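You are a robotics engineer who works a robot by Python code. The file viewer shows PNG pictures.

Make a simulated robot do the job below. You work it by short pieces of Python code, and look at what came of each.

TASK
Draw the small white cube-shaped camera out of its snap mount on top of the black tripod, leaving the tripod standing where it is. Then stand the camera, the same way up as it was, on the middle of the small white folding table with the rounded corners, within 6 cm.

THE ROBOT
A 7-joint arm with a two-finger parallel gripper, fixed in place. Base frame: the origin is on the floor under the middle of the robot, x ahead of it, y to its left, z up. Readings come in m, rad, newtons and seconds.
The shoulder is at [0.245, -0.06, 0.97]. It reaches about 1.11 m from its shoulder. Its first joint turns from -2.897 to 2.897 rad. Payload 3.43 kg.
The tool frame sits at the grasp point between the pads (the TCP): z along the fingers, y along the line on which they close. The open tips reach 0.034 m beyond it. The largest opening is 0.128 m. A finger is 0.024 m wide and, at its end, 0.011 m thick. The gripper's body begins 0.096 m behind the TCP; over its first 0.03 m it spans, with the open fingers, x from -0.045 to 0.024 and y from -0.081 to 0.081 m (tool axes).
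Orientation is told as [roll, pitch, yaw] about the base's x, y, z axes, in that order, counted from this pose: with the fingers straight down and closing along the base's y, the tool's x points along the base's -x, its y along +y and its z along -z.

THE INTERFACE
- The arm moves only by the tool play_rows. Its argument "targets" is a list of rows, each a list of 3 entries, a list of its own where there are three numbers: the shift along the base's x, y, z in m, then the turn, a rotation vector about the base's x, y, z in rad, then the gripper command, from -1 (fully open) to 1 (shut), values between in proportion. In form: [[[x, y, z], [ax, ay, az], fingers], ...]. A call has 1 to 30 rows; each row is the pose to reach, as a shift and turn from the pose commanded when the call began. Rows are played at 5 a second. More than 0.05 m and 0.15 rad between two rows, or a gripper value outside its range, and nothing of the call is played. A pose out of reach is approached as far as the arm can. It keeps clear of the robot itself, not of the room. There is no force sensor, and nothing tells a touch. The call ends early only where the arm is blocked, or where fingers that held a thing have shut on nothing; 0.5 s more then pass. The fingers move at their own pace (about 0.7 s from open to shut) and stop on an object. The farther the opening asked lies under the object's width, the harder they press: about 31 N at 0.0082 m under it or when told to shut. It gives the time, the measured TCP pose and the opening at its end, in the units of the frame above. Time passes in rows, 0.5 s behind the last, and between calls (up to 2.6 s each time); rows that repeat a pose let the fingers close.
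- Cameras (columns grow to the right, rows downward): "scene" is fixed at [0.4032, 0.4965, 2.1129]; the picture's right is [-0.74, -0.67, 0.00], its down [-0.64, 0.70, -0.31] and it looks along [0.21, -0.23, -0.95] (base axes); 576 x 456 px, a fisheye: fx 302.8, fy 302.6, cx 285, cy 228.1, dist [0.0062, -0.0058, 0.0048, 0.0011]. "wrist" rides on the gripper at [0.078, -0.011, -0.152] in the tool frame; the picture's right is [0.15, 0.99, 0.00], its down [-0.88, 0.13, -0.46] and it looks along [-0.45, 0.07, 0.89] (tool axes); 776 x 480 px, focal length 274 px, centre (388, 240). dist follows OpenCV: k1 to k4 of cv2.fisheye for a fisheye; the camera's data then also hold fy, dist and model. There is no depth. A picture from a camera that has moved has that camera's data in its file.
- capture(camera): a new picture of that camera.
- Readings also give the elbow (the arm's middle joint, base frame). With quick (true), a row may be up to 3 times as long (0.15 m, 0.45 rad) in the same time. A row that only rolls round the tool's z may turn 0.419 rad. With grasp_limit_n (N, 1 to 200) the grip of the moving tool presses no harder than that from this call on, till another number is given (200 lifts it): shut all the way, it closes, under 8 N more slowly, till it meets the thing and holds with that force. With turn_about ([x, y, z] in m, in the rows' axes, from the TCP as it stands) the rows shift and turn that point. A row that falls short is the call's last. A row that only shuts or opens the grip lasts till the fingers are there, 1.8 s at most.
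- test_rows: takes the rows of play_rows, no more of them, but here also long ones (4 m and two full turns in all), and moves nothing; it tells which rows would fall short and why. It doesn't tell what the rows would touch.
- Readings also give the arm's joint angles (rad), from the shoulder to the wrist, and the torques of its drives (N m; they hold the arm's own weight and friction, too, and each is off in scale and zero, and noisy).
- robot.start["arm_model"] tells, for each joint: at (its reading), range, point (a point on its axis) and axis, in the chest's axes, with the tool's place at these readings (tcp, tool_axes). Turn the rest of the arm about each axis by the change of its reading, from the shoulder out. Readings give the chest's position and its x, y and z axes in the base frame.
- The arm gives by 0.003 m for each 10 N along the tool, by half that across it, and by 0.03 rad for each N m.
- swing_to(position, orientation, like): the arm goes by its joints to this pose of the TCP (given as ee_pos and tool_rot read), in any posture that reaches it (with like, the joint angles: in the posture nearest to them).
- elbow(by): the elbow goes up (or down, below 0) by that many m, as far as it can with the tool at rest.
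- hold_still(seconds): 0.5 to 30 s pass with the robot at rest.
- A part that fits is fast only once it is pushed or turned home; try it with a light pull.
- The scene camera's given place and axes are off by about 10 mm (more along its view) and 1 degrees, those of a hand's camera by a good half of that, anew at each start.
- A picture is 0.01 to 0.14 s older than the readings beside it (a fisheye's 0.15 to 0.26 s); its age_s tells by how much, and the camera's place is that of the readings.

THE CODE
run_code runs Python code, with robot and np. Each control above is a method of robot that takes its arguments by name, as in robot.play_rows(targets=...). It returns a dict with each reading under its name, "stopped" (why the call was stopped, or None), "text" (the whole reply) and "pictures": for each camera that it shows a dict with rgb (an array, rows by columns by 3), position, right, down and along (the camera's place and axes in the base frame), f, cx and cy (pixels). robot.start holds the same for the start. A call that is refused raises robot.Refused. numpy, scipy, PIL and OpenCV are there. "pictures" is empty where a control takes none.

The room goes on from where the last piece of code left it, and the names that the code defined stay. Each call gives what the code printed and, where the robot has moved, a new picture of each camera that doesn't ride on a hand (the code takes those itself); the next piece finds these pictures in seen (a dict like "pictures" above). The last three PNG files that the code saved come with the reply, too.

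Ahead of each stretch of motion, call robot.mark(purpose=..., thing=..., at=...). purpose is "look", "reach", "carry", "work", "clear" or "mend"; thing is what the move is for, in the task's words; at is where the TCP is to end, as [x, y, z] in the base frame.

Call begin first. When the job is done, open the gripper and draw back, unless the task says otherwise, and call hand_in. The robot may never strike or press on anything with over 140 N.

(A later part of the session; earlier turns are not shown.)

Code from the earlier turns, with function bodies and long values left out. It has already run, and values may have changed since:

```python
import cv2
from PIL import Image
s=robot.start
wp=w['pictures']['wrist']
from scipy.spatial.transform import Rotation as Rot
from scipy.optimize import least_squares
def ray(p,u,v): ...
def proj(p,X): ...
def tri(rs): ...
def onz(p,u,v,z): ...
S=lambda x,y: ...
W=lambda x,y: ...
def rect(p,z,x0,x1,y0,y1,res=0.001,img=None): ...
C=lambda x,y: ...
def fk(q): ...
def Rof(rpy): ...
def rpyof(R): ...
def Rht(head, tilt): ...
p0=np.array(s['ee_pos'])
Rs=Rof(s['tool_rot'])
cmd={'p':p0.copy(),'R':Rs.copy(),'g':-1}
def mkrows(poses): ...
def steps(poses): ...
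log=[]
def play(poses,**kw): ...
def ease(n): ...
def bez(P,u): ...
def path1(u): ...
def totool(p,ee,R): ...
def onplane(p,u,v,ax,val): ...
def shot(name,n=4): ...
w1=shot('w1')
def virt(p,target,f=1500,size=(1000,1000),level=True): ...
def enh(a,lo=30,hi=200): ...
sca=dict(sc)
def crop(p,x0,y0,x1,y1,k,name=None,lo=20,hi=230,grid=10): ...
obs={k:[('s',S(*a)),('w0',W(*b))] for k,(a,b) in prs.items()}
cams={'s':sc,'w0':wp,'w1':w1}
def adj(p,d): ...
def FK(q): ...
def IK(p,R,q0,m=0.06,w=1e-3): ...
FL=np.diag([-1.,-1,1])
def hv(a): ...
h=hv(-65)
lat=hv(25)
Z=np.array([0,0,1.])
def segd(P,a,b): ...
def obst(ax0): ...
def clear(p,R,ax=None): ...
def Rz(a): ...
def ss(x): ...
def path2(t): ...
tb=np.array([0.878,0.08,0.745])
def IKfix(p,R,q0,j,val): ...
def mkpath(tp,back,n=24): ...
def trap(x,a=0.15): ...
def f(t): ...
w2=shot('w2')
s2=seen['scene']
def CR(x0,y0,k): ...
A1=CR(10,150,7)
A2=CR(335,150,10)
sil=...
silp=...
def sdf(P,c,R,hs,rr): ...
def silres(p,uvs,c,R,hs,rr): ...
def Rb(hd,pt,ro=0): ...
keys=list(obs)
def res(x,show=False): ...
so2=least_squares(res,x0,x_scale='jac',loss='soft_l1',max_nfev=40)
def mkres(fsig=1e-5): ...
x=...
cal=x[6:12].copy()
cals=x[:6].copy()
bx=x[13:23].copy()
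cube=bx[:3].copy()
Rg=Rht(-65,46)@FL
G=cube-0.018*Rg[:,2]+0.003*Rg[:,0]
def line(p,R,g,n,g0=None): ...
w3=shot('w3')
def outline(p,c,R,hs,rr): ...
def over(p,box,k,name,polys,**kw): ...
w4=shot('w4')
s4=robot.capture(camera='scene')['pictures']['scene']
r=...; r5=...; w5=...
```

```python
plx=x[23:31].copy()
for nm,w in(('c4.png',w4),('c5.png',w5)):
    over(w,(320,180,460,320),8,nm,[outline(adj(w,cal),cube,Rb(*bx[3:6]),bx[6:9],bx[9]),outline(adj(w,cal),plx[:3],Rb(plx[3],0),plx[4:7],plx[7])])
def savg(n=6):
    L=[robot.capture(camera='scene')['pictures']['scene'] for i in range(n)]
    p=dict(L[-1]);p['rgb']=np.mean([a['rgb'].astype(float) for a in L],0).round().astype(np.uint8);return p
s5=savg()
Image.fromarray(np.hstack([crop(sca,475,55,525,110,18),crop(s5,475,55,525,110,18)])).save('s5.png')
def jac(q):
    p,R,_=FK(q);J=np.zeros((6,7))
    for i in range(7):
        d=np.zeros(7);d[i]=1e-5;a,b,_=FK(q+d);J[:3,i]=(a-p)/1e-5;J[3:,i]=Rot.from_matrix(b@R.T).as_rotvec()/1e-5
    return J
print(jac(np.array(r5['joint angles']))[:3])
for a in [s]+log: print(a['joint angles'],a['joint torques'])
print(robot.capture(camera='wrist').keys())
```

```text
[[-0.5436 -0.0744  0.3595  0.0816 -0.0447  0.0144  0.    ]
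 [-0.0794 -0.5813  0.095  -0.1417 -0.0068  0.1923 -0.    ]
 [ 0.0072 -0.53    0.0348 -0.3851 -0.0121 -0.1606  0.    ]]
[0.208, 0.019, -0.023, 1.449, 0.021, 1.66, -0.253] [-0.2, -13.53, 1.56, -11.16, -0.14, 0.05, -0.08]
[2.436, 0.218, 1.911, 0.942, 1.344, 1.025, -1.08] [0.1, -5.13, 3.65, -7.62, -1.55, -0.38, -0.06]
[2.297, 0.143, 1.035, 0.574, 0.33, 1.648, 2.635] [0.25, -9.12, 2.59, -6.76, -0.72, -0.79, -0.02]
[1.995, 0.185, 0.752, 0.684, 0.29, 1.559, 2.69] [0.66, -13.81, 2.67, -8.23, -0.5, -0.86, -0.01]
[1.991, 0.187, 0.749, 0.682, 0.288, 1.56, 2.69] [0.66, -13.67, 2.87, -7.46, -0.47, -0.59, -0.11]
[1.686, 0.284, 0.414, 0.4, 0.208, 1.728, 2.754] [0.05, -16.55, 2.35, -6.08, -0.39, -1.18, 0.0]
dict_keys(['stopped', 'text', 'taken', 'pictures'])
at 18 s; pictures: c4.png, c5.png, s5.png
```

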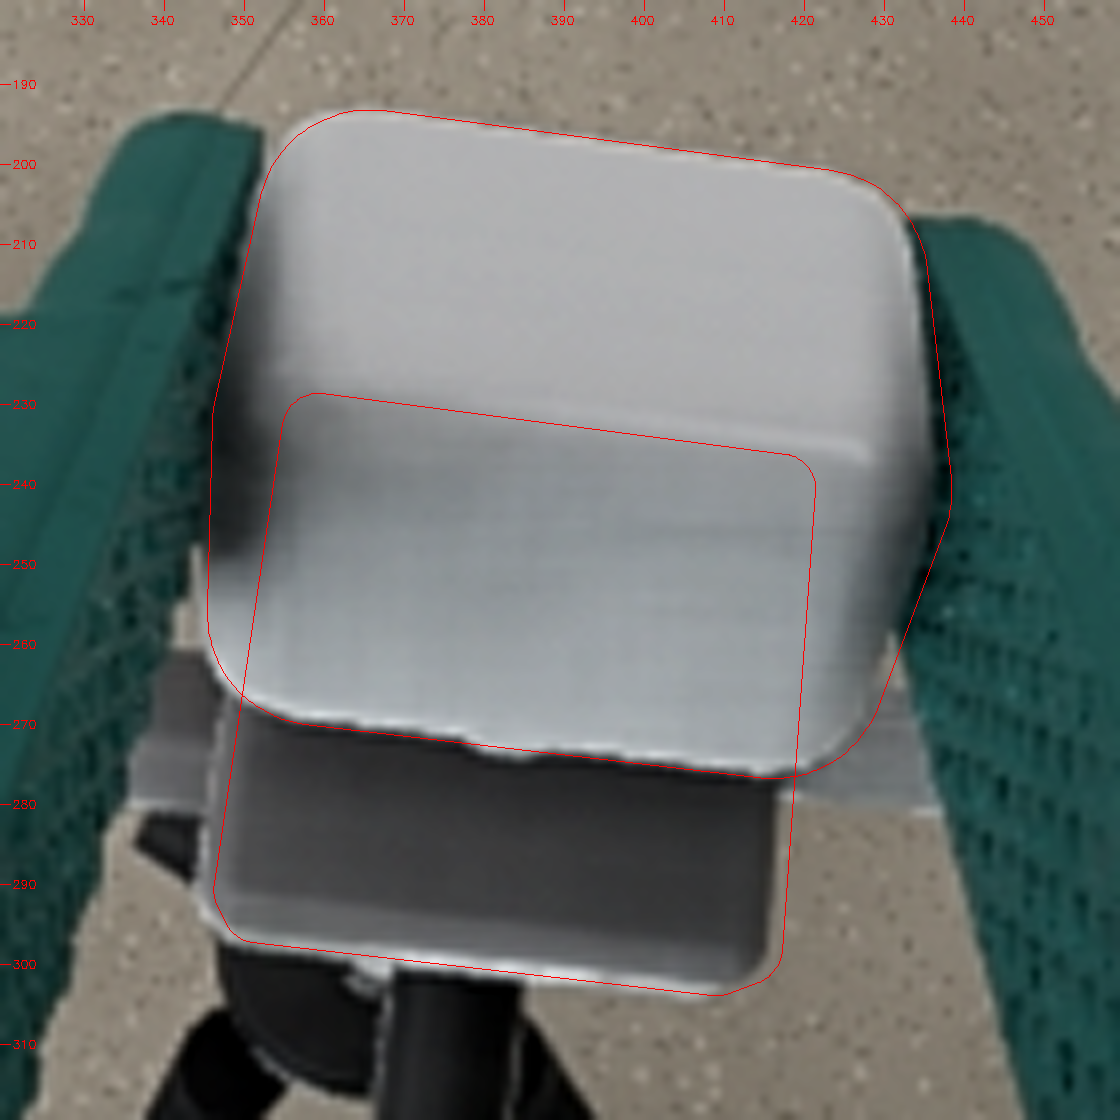

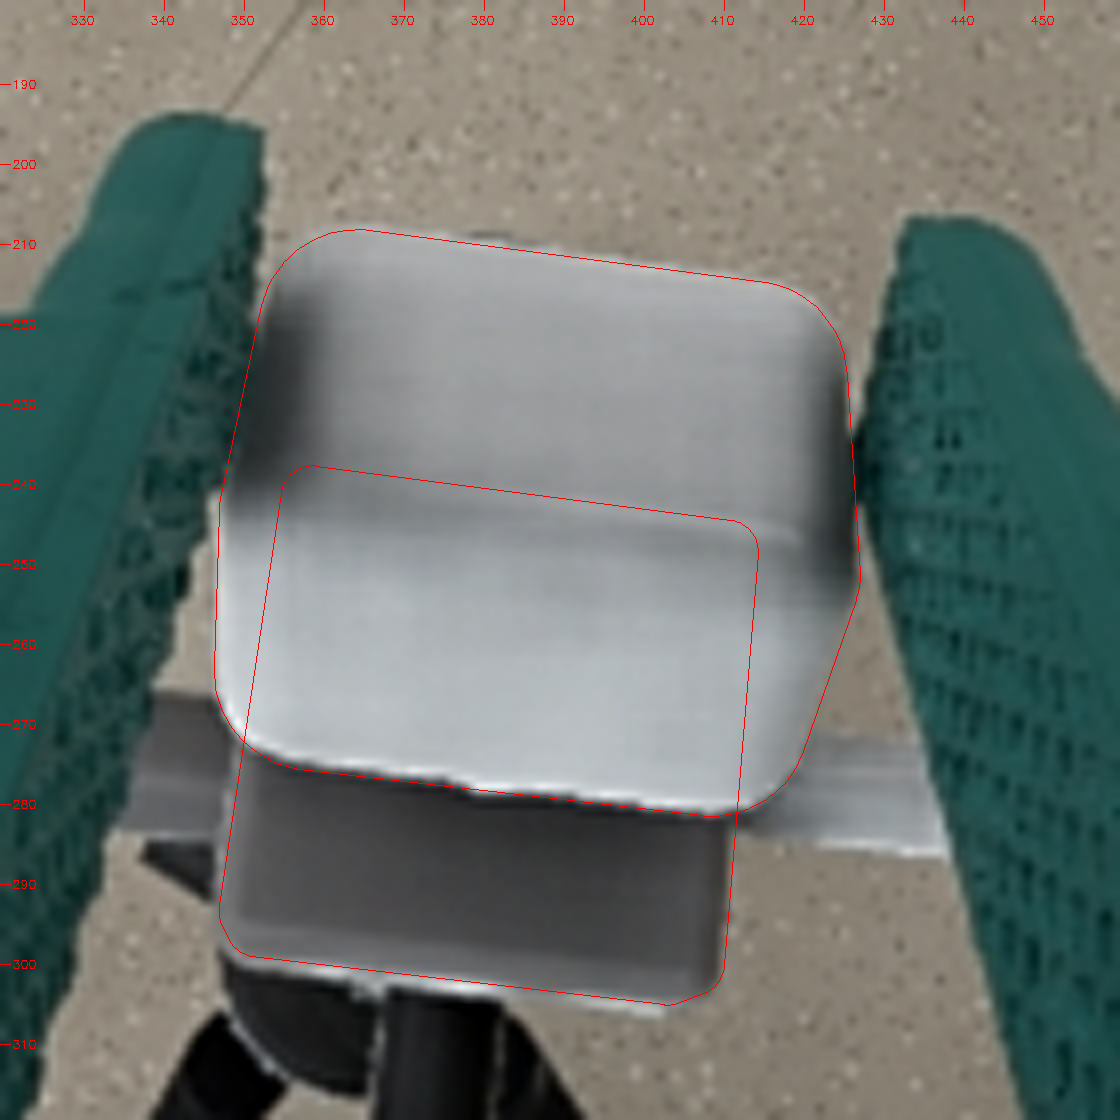

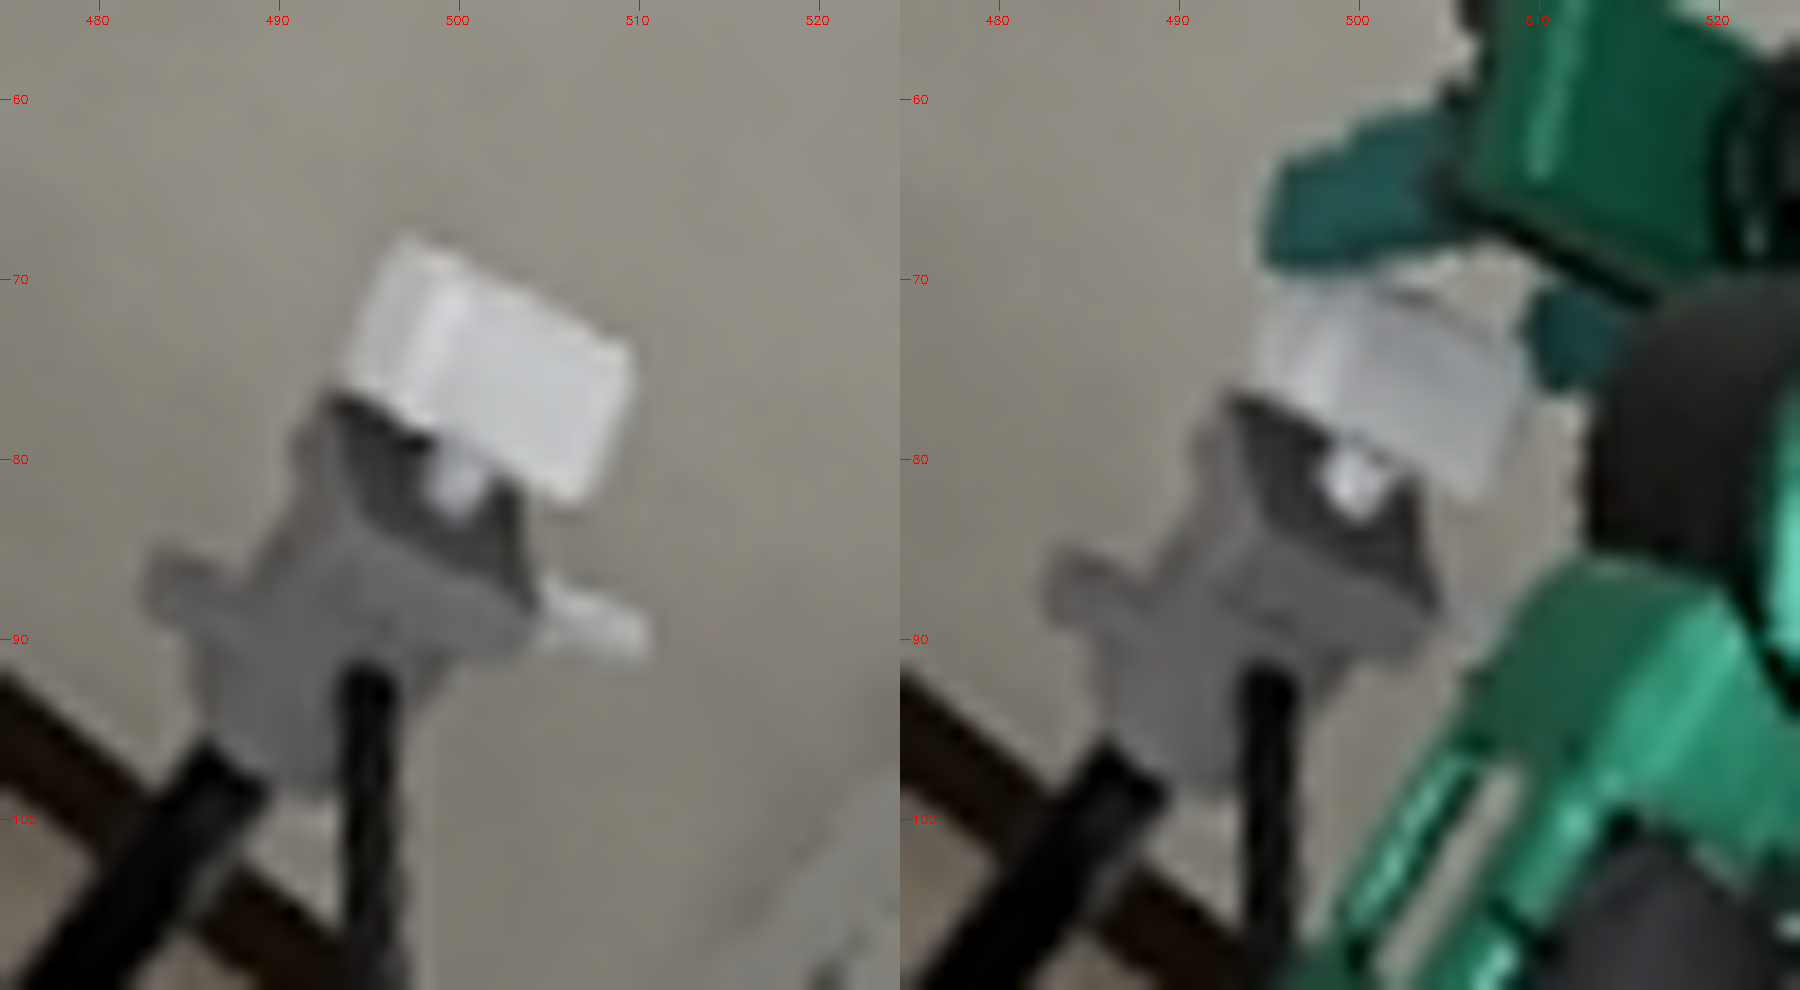

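```python
w5b=shot('w5b')
def shift(a,b,box):
    x0,y0,x1,y1=box
    f=lambda p:(p['rgb'][y0:y1,x0:x1,1].astype(np.float32)-p['rgb'][y0:y1,x0:x1,0])
    M=np.eye(2,3,dtype=np.float32);cc,M=cv2.findTransformECC(f(a),f(b),M,cv2.MOTION_TRANSLATION,(3,100,1e-6),None,3);return M[:,2]
for b in (w5,w5b):
    print('tipL',shift(w4,b,(300,185,346,235)),'tipR',shift(w4,b,(440,195,485,255)),'baseL',shift(w4,b,(235,290,330,345)),'baseR',shift(w4,b,(445,310,555,365)))
wt=totool(adj(w5,cal),np.array(r5['ee_pos']),Rof(r5['tool_rot']));print(wt['position'])
wt0=totool(adj(wp,cal),p0,Rs)
for q in [(586,377),(275,640),(587,440),(412,665),(980,432),(1275,750),(962,488),(1115,738)]:
    print(q,onplane(wt0,*W(*q),1,0.064*np.sign(q[0]-776)))
def fingers(p,r):
    P=np.array(r['ee_pos']);R=Rof(r['tool_rot']);w=r['grip_width']/2
    return [np.array([proj(p,P+R@[xx,sy*w,z]) for xx,z in[(-.012,-.03),(-.012,.034),(.012,.034),(.012,-.03)]]) for sy in(-1,1)]
sa=adj(s5,cals)
over(s5,(480,55,525,95),24,'s5.png',[outline(sa,cube,Rb(*bx[3:6]),bx[6:9],bx[9])]+fingers(sa,r5))
over(w5b,(280,170,500,370),6,'c5.png',fingers(adj(w5b,cal),r5),lo=0,hi=180)
crop(wp,120,170,310,345,7,'f.png',lo=0,hi=140)
```

```text
tipL [0.2041 0.0912] tipR [-0.1877  0.0206] baseL [0.4138 0.0395] baseR [-0.2571 -0.0213]
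tipL [0.2001 0.1074] tipR [-0.2054 -0.0146] baseL [0.4271 0.059 ] baseR [-0.2868 -0.02  ]
[ 0.0703 -0.0125 -0.132 ]
(586, 377) [ 0.0108 -0.064   0.0335]
(275, 640) [ 0.0129 -0.064  -0.0847]
(587, 440) [-0.0108 -0.064   0.0335]
(412, 665) [-0.0125 -0.064  -0.064 ]
(980, 432) [0.0103 0.064  0.0338]
(1275, 750) [ 0.0125  0.064  -0.085 ]
(962, 488) [-0.0104  0.064   0.0334]
(1115, 738) [-0.0118  0.064  -0.0645]
at 18 s; pictures: s5.png, c5.png, f.png
```

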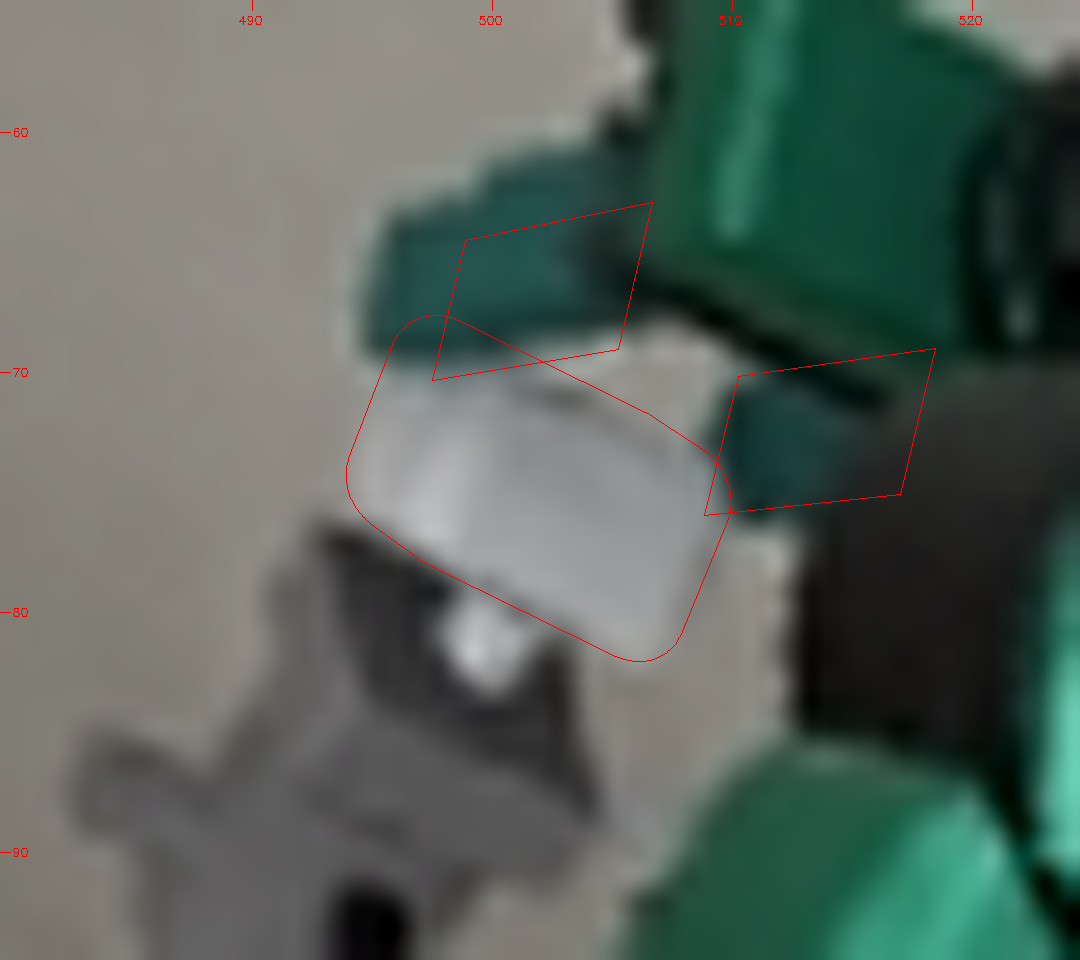

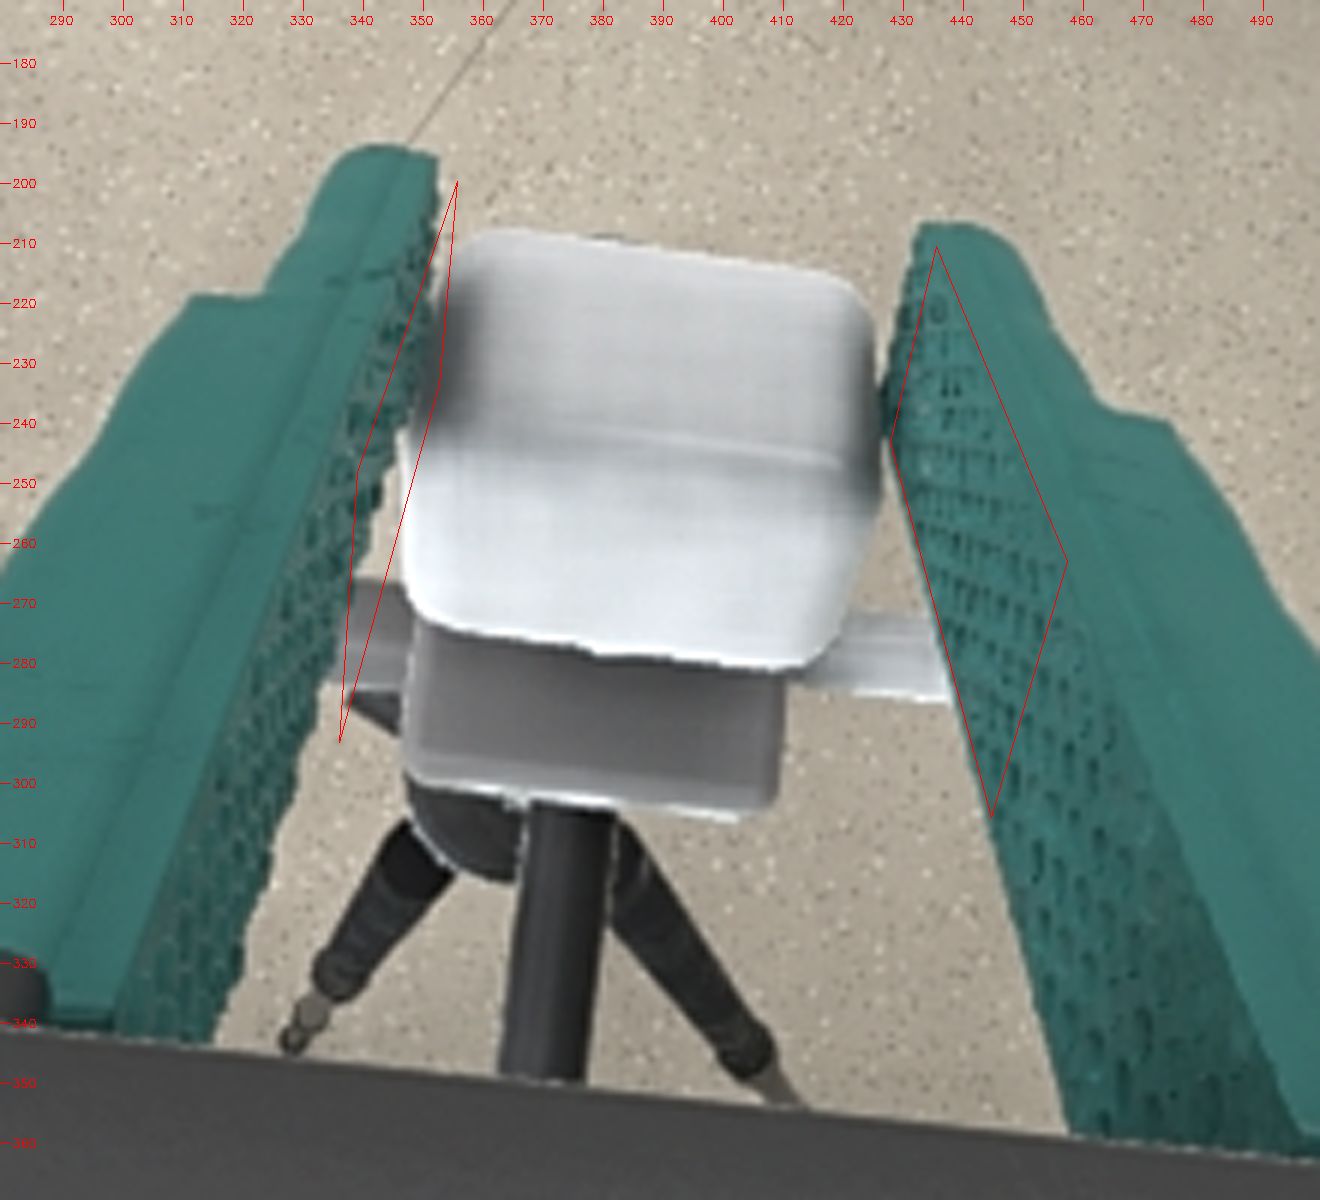

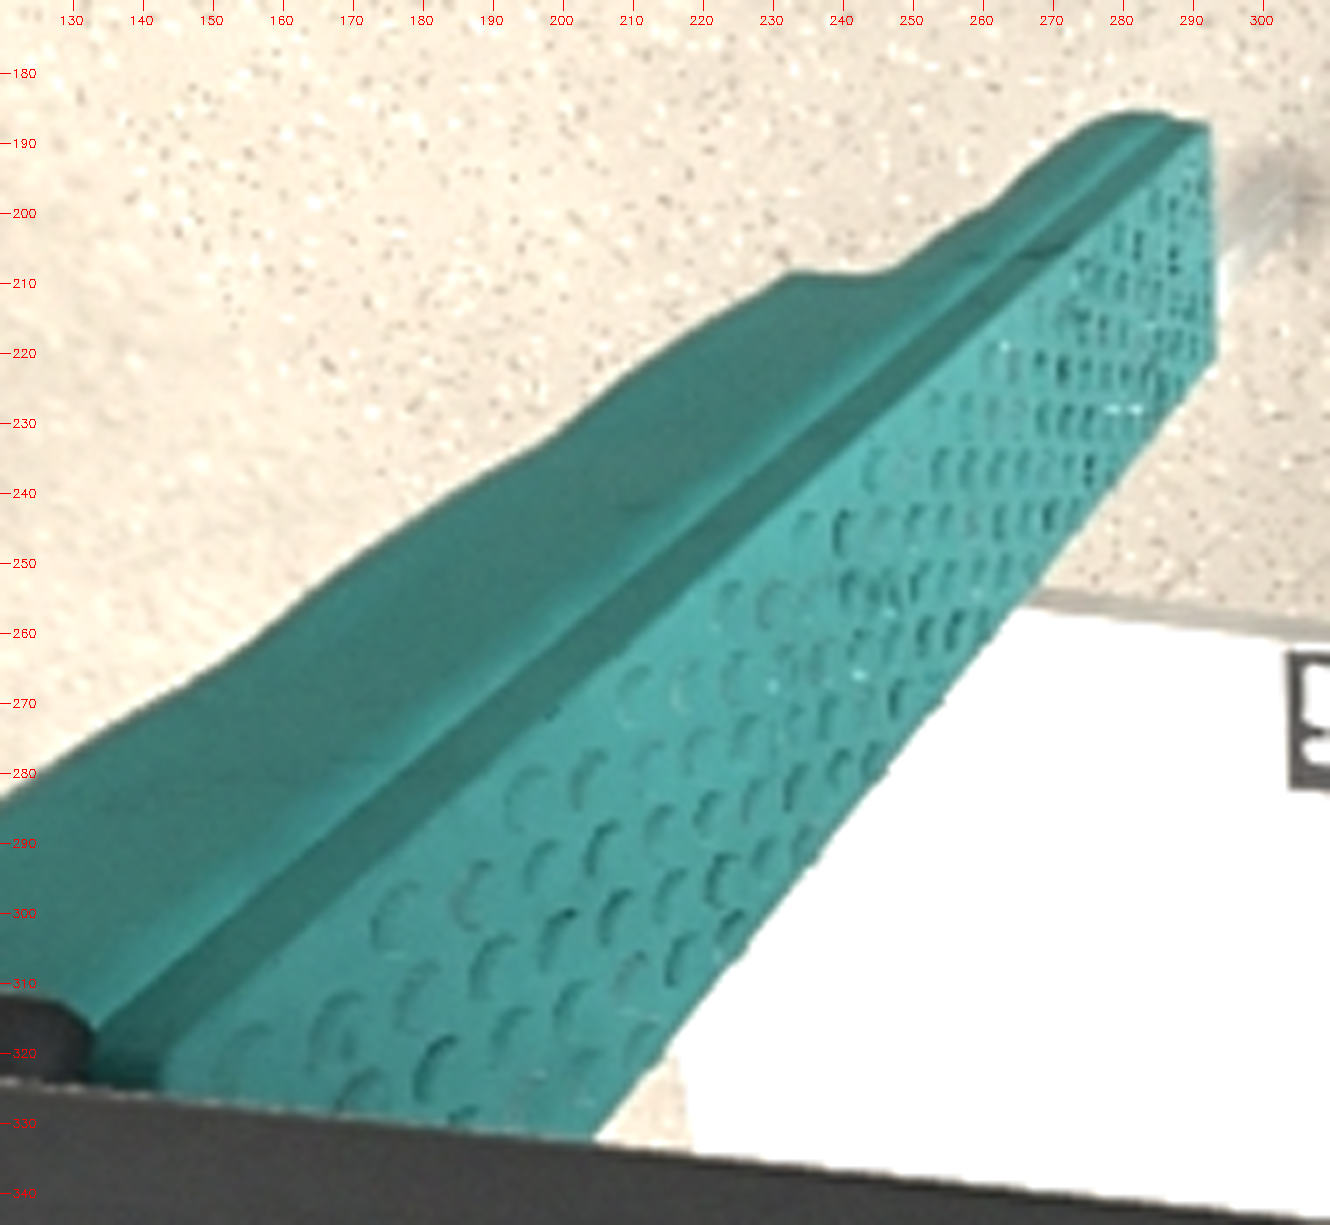

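```python
def shiftg(a,b,box):
    x0,y0,x1,y1=box
    f=lambda p:p['rgb'][y0:y1,x0:x1].astype(np.float32).mean(2)
    M=np.eye(2,3,dtype=np.float32);cc,M=cv2.findTransformECC(f(a),f(b),M,cv2.MOTION_TRANSLATION,(3,100,1e-6),None,3);return M[:,2].round(2)
def tripod(sx):
    for n,b in (('footA',(372,150,392,166)),('footB',(356,226,372,242)),('hub',(444,118,468,137)),('knob',(478,80,491,95))):
        try: print(n,shiftg(sca,sx,b),end='; ')
        except Exception as e: print(n,'?',end='; ')
    print()
tripod(s2);tripod(s4);tripod(s5)
up=Rb(*bx[3:6])[:,2];print(up)
for tilt in (44,45,46):
    R=Rht(-65,tilt)@FL
    for back in (0.004,0.008):
        g=cube-back*R[:,2]+0.004*R[:,0]
        print(tilt,back,robot.test_rows(targets=mkrows([(g,R,-1),(g+0.02*up,R,-1),(g+0.03*up,R,-1),(g+0.04*up,R,-1)]))['text'][:110])
```

```text
footA [0.   0.01]; footB [-0.    0.03]; hub [ 0.03 -0.02]; knob ?; 
footA [-0.01  0.02]; footB [0.04 0.02]; hub [ 0.06 -0.  ]; knob [ 0.23 -0.47]; 
footA [-0.01  0.03]; footB [0.02 0.02]; hub [ 0.02 -0.  ]; knob [ 0.92 -0.15]; 
[ 0.1993 -0.4147  0.8878]
44 0.004 every row is in reach
44 0.008 every row is in reach
45 0.004 every row is in reach
45 0.008 every row is in reach
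46 0.004 would fall short: row 4 (row 4: joint 7 at its end (1 is at the shoulder); short by 0.004 m and 0.0 rad; no cl
46 0.008 would fall short: row 4 (row 4: joint 7 at its end (1 is at the shoulder); short by 0.006 m and 0.0 rad; no cl
at 18 s; pictures: scene
```

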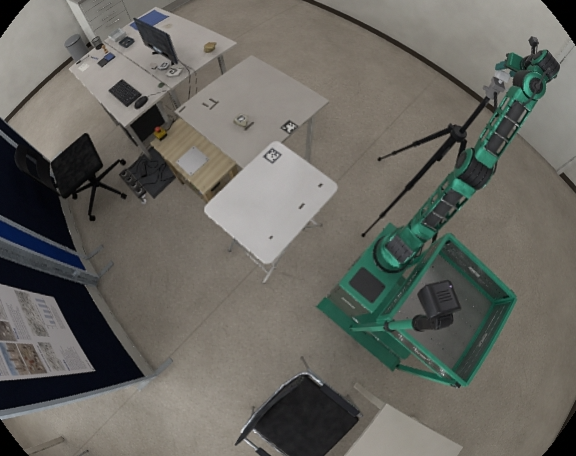

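```python
G2=cube-0.007*Rg[:,2]+0.003*Rg[:,0]+0.0005*lat
robot.mark(purpose='mend',thing='small white cube-shaped camera',at=G2.tolist())
a=cmd['p'].copy()
ps=[(a,Rg,-0.08)]+[(a+(G2-a)*u,Rg,-0.08) for u in ease(6)]+[(G2,Rg,1)]
r=play(ps);r6=r;w6=shot('w6')
over(w6,(300,170,480,350),6,'c6.png',[outline(adj(w6,cal),cube,Rb(*bx[3:6]),bx[6:9],bx[9]),outline(adj(w6,cal),plx[:3],Rb(plx[3],0),plx[4:7],plx[7])])
if 0.047<r['grip_width']<0.055:
    robot.mark(purpose='work',thing='small white cube-shaped camera out of its snap mount',at=(G2+0.03*Z).tolist())
    r=play(line(G2+0.007*Z,Rg,1,5));r7=r;w7=shot('w7')
    over(w6,(300,170,480,350),6,'c6.png',[outline(adj(w6,cal),cube,Rb(*bx[3:6]),bx[6:9],bx[9]),outline(adj(w6,cal),plx[:3],Rb(plx[3],0),plx[4:7],plx[7])])
    over(w7,(300,170,480,350),6,'c7.png',[outline(adj(w7,cal),cube,Rb(*bx[3:6]),bx[6:9],bx[9]),outline(adj(w7,cal),plx[:3],Rb(plx[3],0),plx[4:7],plx[7])])
    s7=savg();tripod(s7)
    Image.fromarray(np.hstack([crop(sca,475,55,525,110,16),crop(s7,475,55,525,110,16)])).save('s7.png')
```

```text
time_s: 20.9
ee_pos: [0.3482, -0.6124, 1.5185]
tool_rot: [0.009, 0.764, 2.012]
grip_width: 0.0512
joint angles: [1.873, 0.195, 0.651, 0.668, 0.469, 1.548, 2.525]
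joint torques: [1.47, -13.11, 1.68, -7.32, -0.49, -0.73, -0.09]
elbow: [0.232, -0.1848, 1.4111]
joints allow a turn about the tool's z of: [0.873, -6.283]
chest position: [0.2589, 0.0004, 0.9676]
chest axes: [[0.9999, 0.0, -0.0137], [0.0, 1.0, 0.0], [0.0137, 0.0, 0.9999]]
cmd [ 0.3497 -0.6114  1.516 ] [0.     0.7679 2.0071]
time_s: 22.8
ee_pos: [0.3484, -0.6125, 1.5246]
tool_rot: [0.009, 0.764, 2.012]
grip_width: 0.0512
joint angles: [1.819, 0.209, 0.579, 0.621, 0.405, 1.58, 2.581]
joint torques: [0.28, -15.19, 1.99, -7.8, -0.65, -1.01, -0.02]
elbow: [0.2373, -0.1894, 1.4095]
joints allow a turn about the tool's z of: [0.873, -3.316]
chest position: [0.2588, 0.0004, 0.9677]
chest axes: [[0.9999, 0.0, -0.0136], [0.0, 1.0, 0.0], [0.0136, 0.0, 0.9999]]
cmd [ 0.3497 -0.6114  1.523 ] [0.     0.7679 2.0071]
footA [0. 0.]; footB [0.01 0.02]; hub [ 0.03 -0.02]; knob ?;
at 23 s; pictures: scene, c6.png, c7.png, s7.png
```

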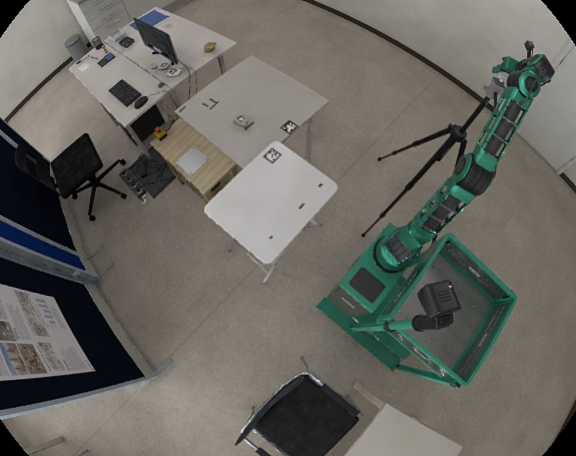

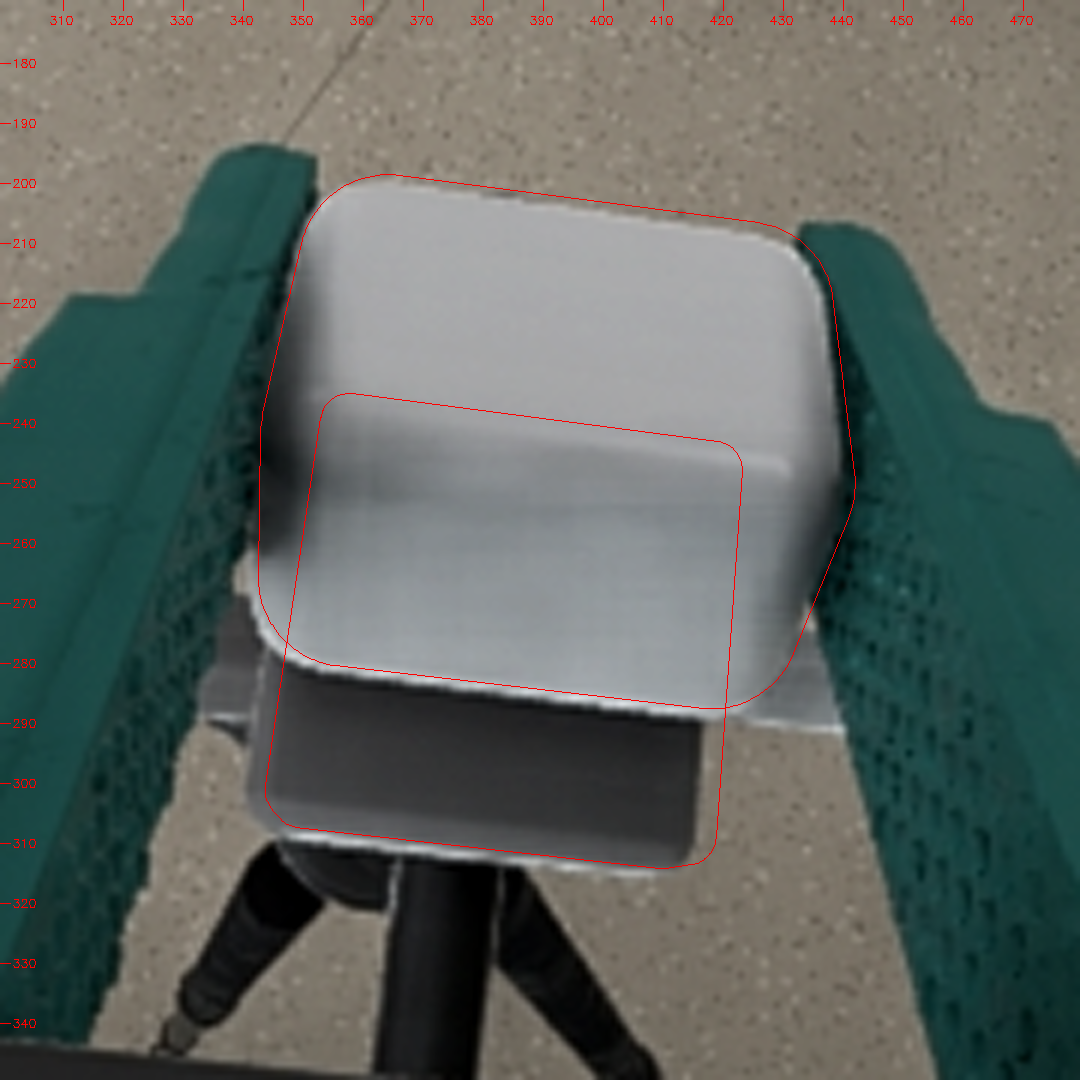

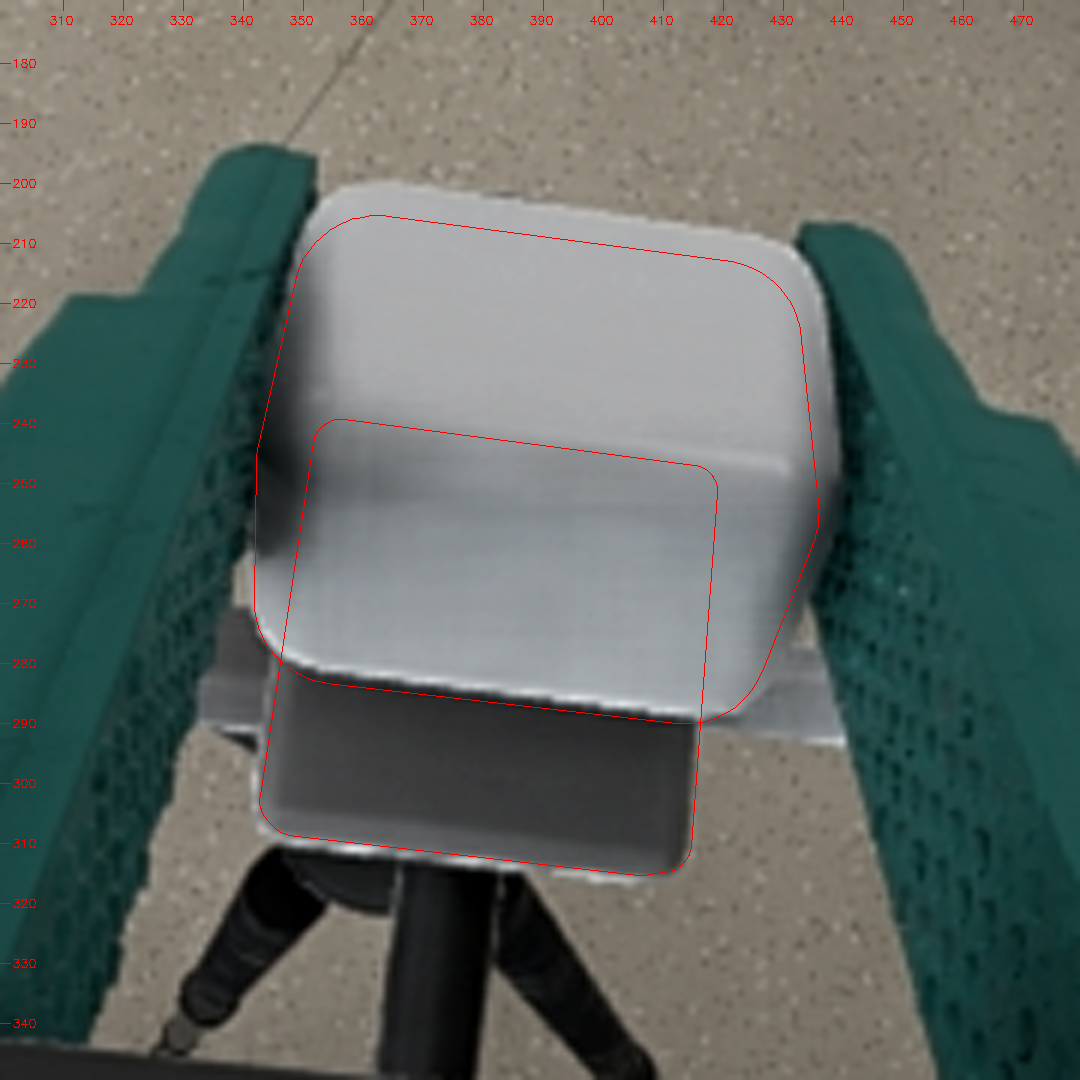

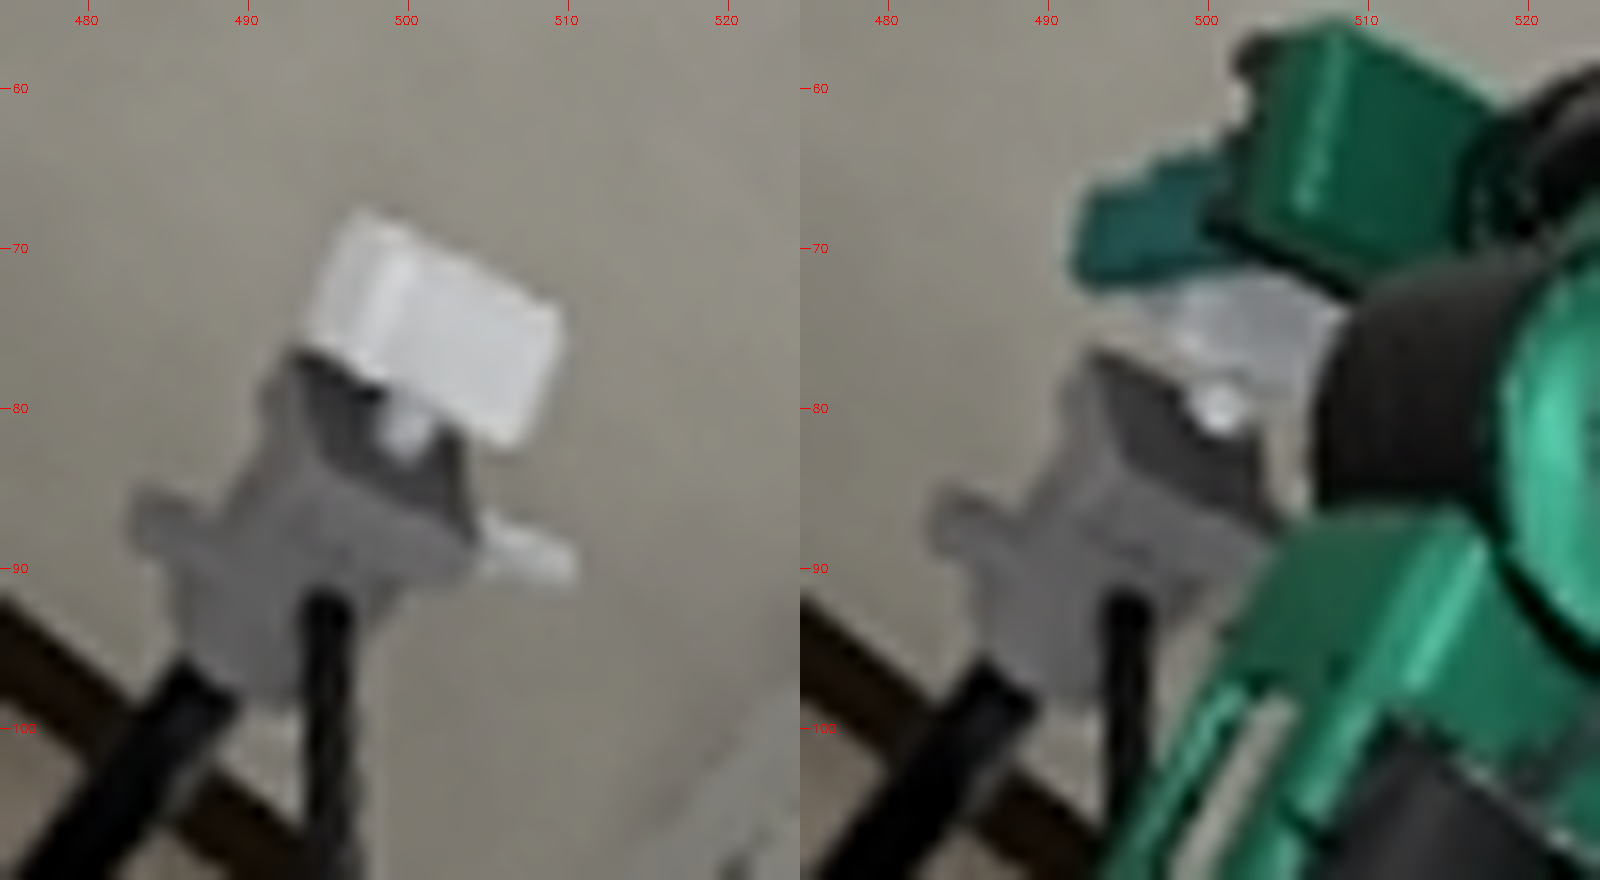

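```python
c1=adj(w1,cal);c2=adj(w2,cal)
edge1=[A1(*q) for q in[(820,595),(795,670),(768,745),(1100,635),(1082,715)]]
base1=[A1(*q) for q in[(845,571),(900,569),(980,580),(1050,598),(1090,612)]]
base2=[A2(*q) for q in[(425,700),(455,727),(495,736),(535,728),(562,706)]]
def rs(y):
    c=np.array([y[0],y[1],0]);o=[]
    for uv in edge1:
        a,d=ray(c1,*uv);n=np.cross(d,Z);n/=np.linalg.norm(n);o.append(abs((c-a)@n)-y[3])
    for cam,L in((c1,base1),(c2,base2)):
        th=np.linspace(0,2*np.pi,720);P=np.c_[y[0]+y[3]*np.cos(th),y[1]+y[3]*np.sin(th),np.full(720,y[2])]
        P=P[((P-c)[:,:2]@(cam['position']-c)[:2])>0]
        for uv in L:
            a,d=ray(cam,*uv);o.append(np.linalg.norm(np.cross(P-a,d),axis=1).min())
    return np.array(o)*1000
st=least_squares(rs,[0.3447,-0.603,1.4816,0.008],diff_step=1e-4,x_scale=0.001);print(st.x,st.fun.round(2))
stub=st.x[:3].copy();print('cube from stub',(cube-stub)@h,(cube-stub)@lat,(cube-stub)[2],'plate',(plx[:3]-stub)@h)
for hd in (-10,13,25,35,45,55):
  for tilt in (46,60):
    Rp=Rht(hd,tilt)@FL;Rm=Rht((-65+hd)/2,46)@FL
    e2=[(G2+0.035*Z,Rg,1),(G2+0.035*Z+0.08*lat-0.02*h,Rht(-55,46)@FL,1),(np.array([0.78,-0.36,1.3]),Rm,1),(tb+0.1*Z,Rp,1),(tb,Rp,1)]
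    print(hd,tilt,robot.test_rows(targets=mkrows(e2))['text'][:140])
```

```text
[ 0.3452 -0.6027  1.4822  0.008 ] [ 0.31  0.14  0.08 -0.32  0.19  0.4   0.03  0.2   0.15  0.09  0.13  0.05
  0.2   0.18  0.12]
cube from stub 0.012432165537733854 -3.8356326912332975e-05 0.026689327778894656 plate -5.824753935096954e-06
-10 46 would fall short: row 4, 5 (row 4: joint 5, 7 at its end (1 is at the shoulder); short by 0.394 m and 0.297 rad; another posture of the arm 
-10 60 would fall short: row 4, 5 (row 4: joint 5, 7 at its end (1 is at the shoulder); short by 0.346 m and 0.279 rad; another posture of the arm 
13 46 every row is in reach
13 60 every row is in reach
25 46 every row is in reach
25 60 every row is in reach
35 46 every row is in reach
35 60 every row is in reach
45 46 every row is in reach
45 60 every row is in reach
55 46 every row is in reach
55 60 every row is in reach
at 23 s; pictures: scene
```

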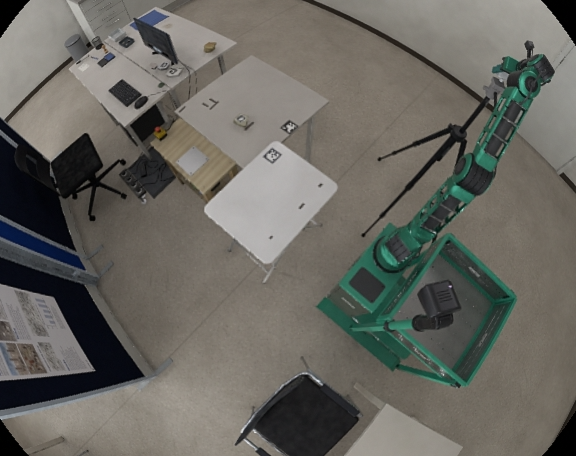

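```python
robot.mark(purpose='work',thing='small white cube-shaped camera out of its snap mount',at=(G2+0.033*Z).tolist())
r=play(line(G2+0.033*Z,Rg,1,7));r8=r;w8=shot('w8')
over(w8,(300,170,480,350),6,'c8.png',[outline(adj(w8,cal),cube+0.033*Z,Rb(*bx[3:6]),bx[6:9],bx[9]),outline(adj(w8,cal),plx[:3],Rb(plx[3],0),plx[4:7],plx[7])])
s8=savg();tripod(s8)
Image.fromarray(np.hstack([crop(sca,475,50,525,105,16),crop(s8,475,50,525,105,16)])).save('s8.png')
print(proj(adj(s8,cals),stub-0.008*h),proj(adj(s8,cals),stub-0.008*h+0.033*Z))
```

```text
time_s: 25.4
ee_pos: [0.347, -0.6121, 1.5513]
tool_rot: [0.007, 0.768, 2.012]
grip_width: 0.0512
joint angles: [1.641, 0.318, 0.367, 0.337, 0.19, 1.749, 2.768]
joint torques: [0.37, -17.84, 2.31, -5.46, -0.28, -1.07, -0.1]
elbow: [0.2479, -0.2381, 1.3935]
joints allow a turn about the tool's z of: [0.349, -2.618]
chest position: [0.2588, 0.0004, 0.9677]
chest axes: [[0.9999, 0.0, -0.0136], [0.0, 1.0, 0.0], [0.0136, 0.0, 0.9999]]
cmd [ 0.3497 -0.6114  1.549 ] [0.     0.7679 2.0071]
footA [-0.01  0.01]; footB [0.02 0.02]; hub [ 0.02 -0.  ]; knob [0.43 0.33]; 
[499.2643  82.9608] [503.5009  77.0915]
at 25 s; pictures: scene, w8.png, c8.png, s8.png
```

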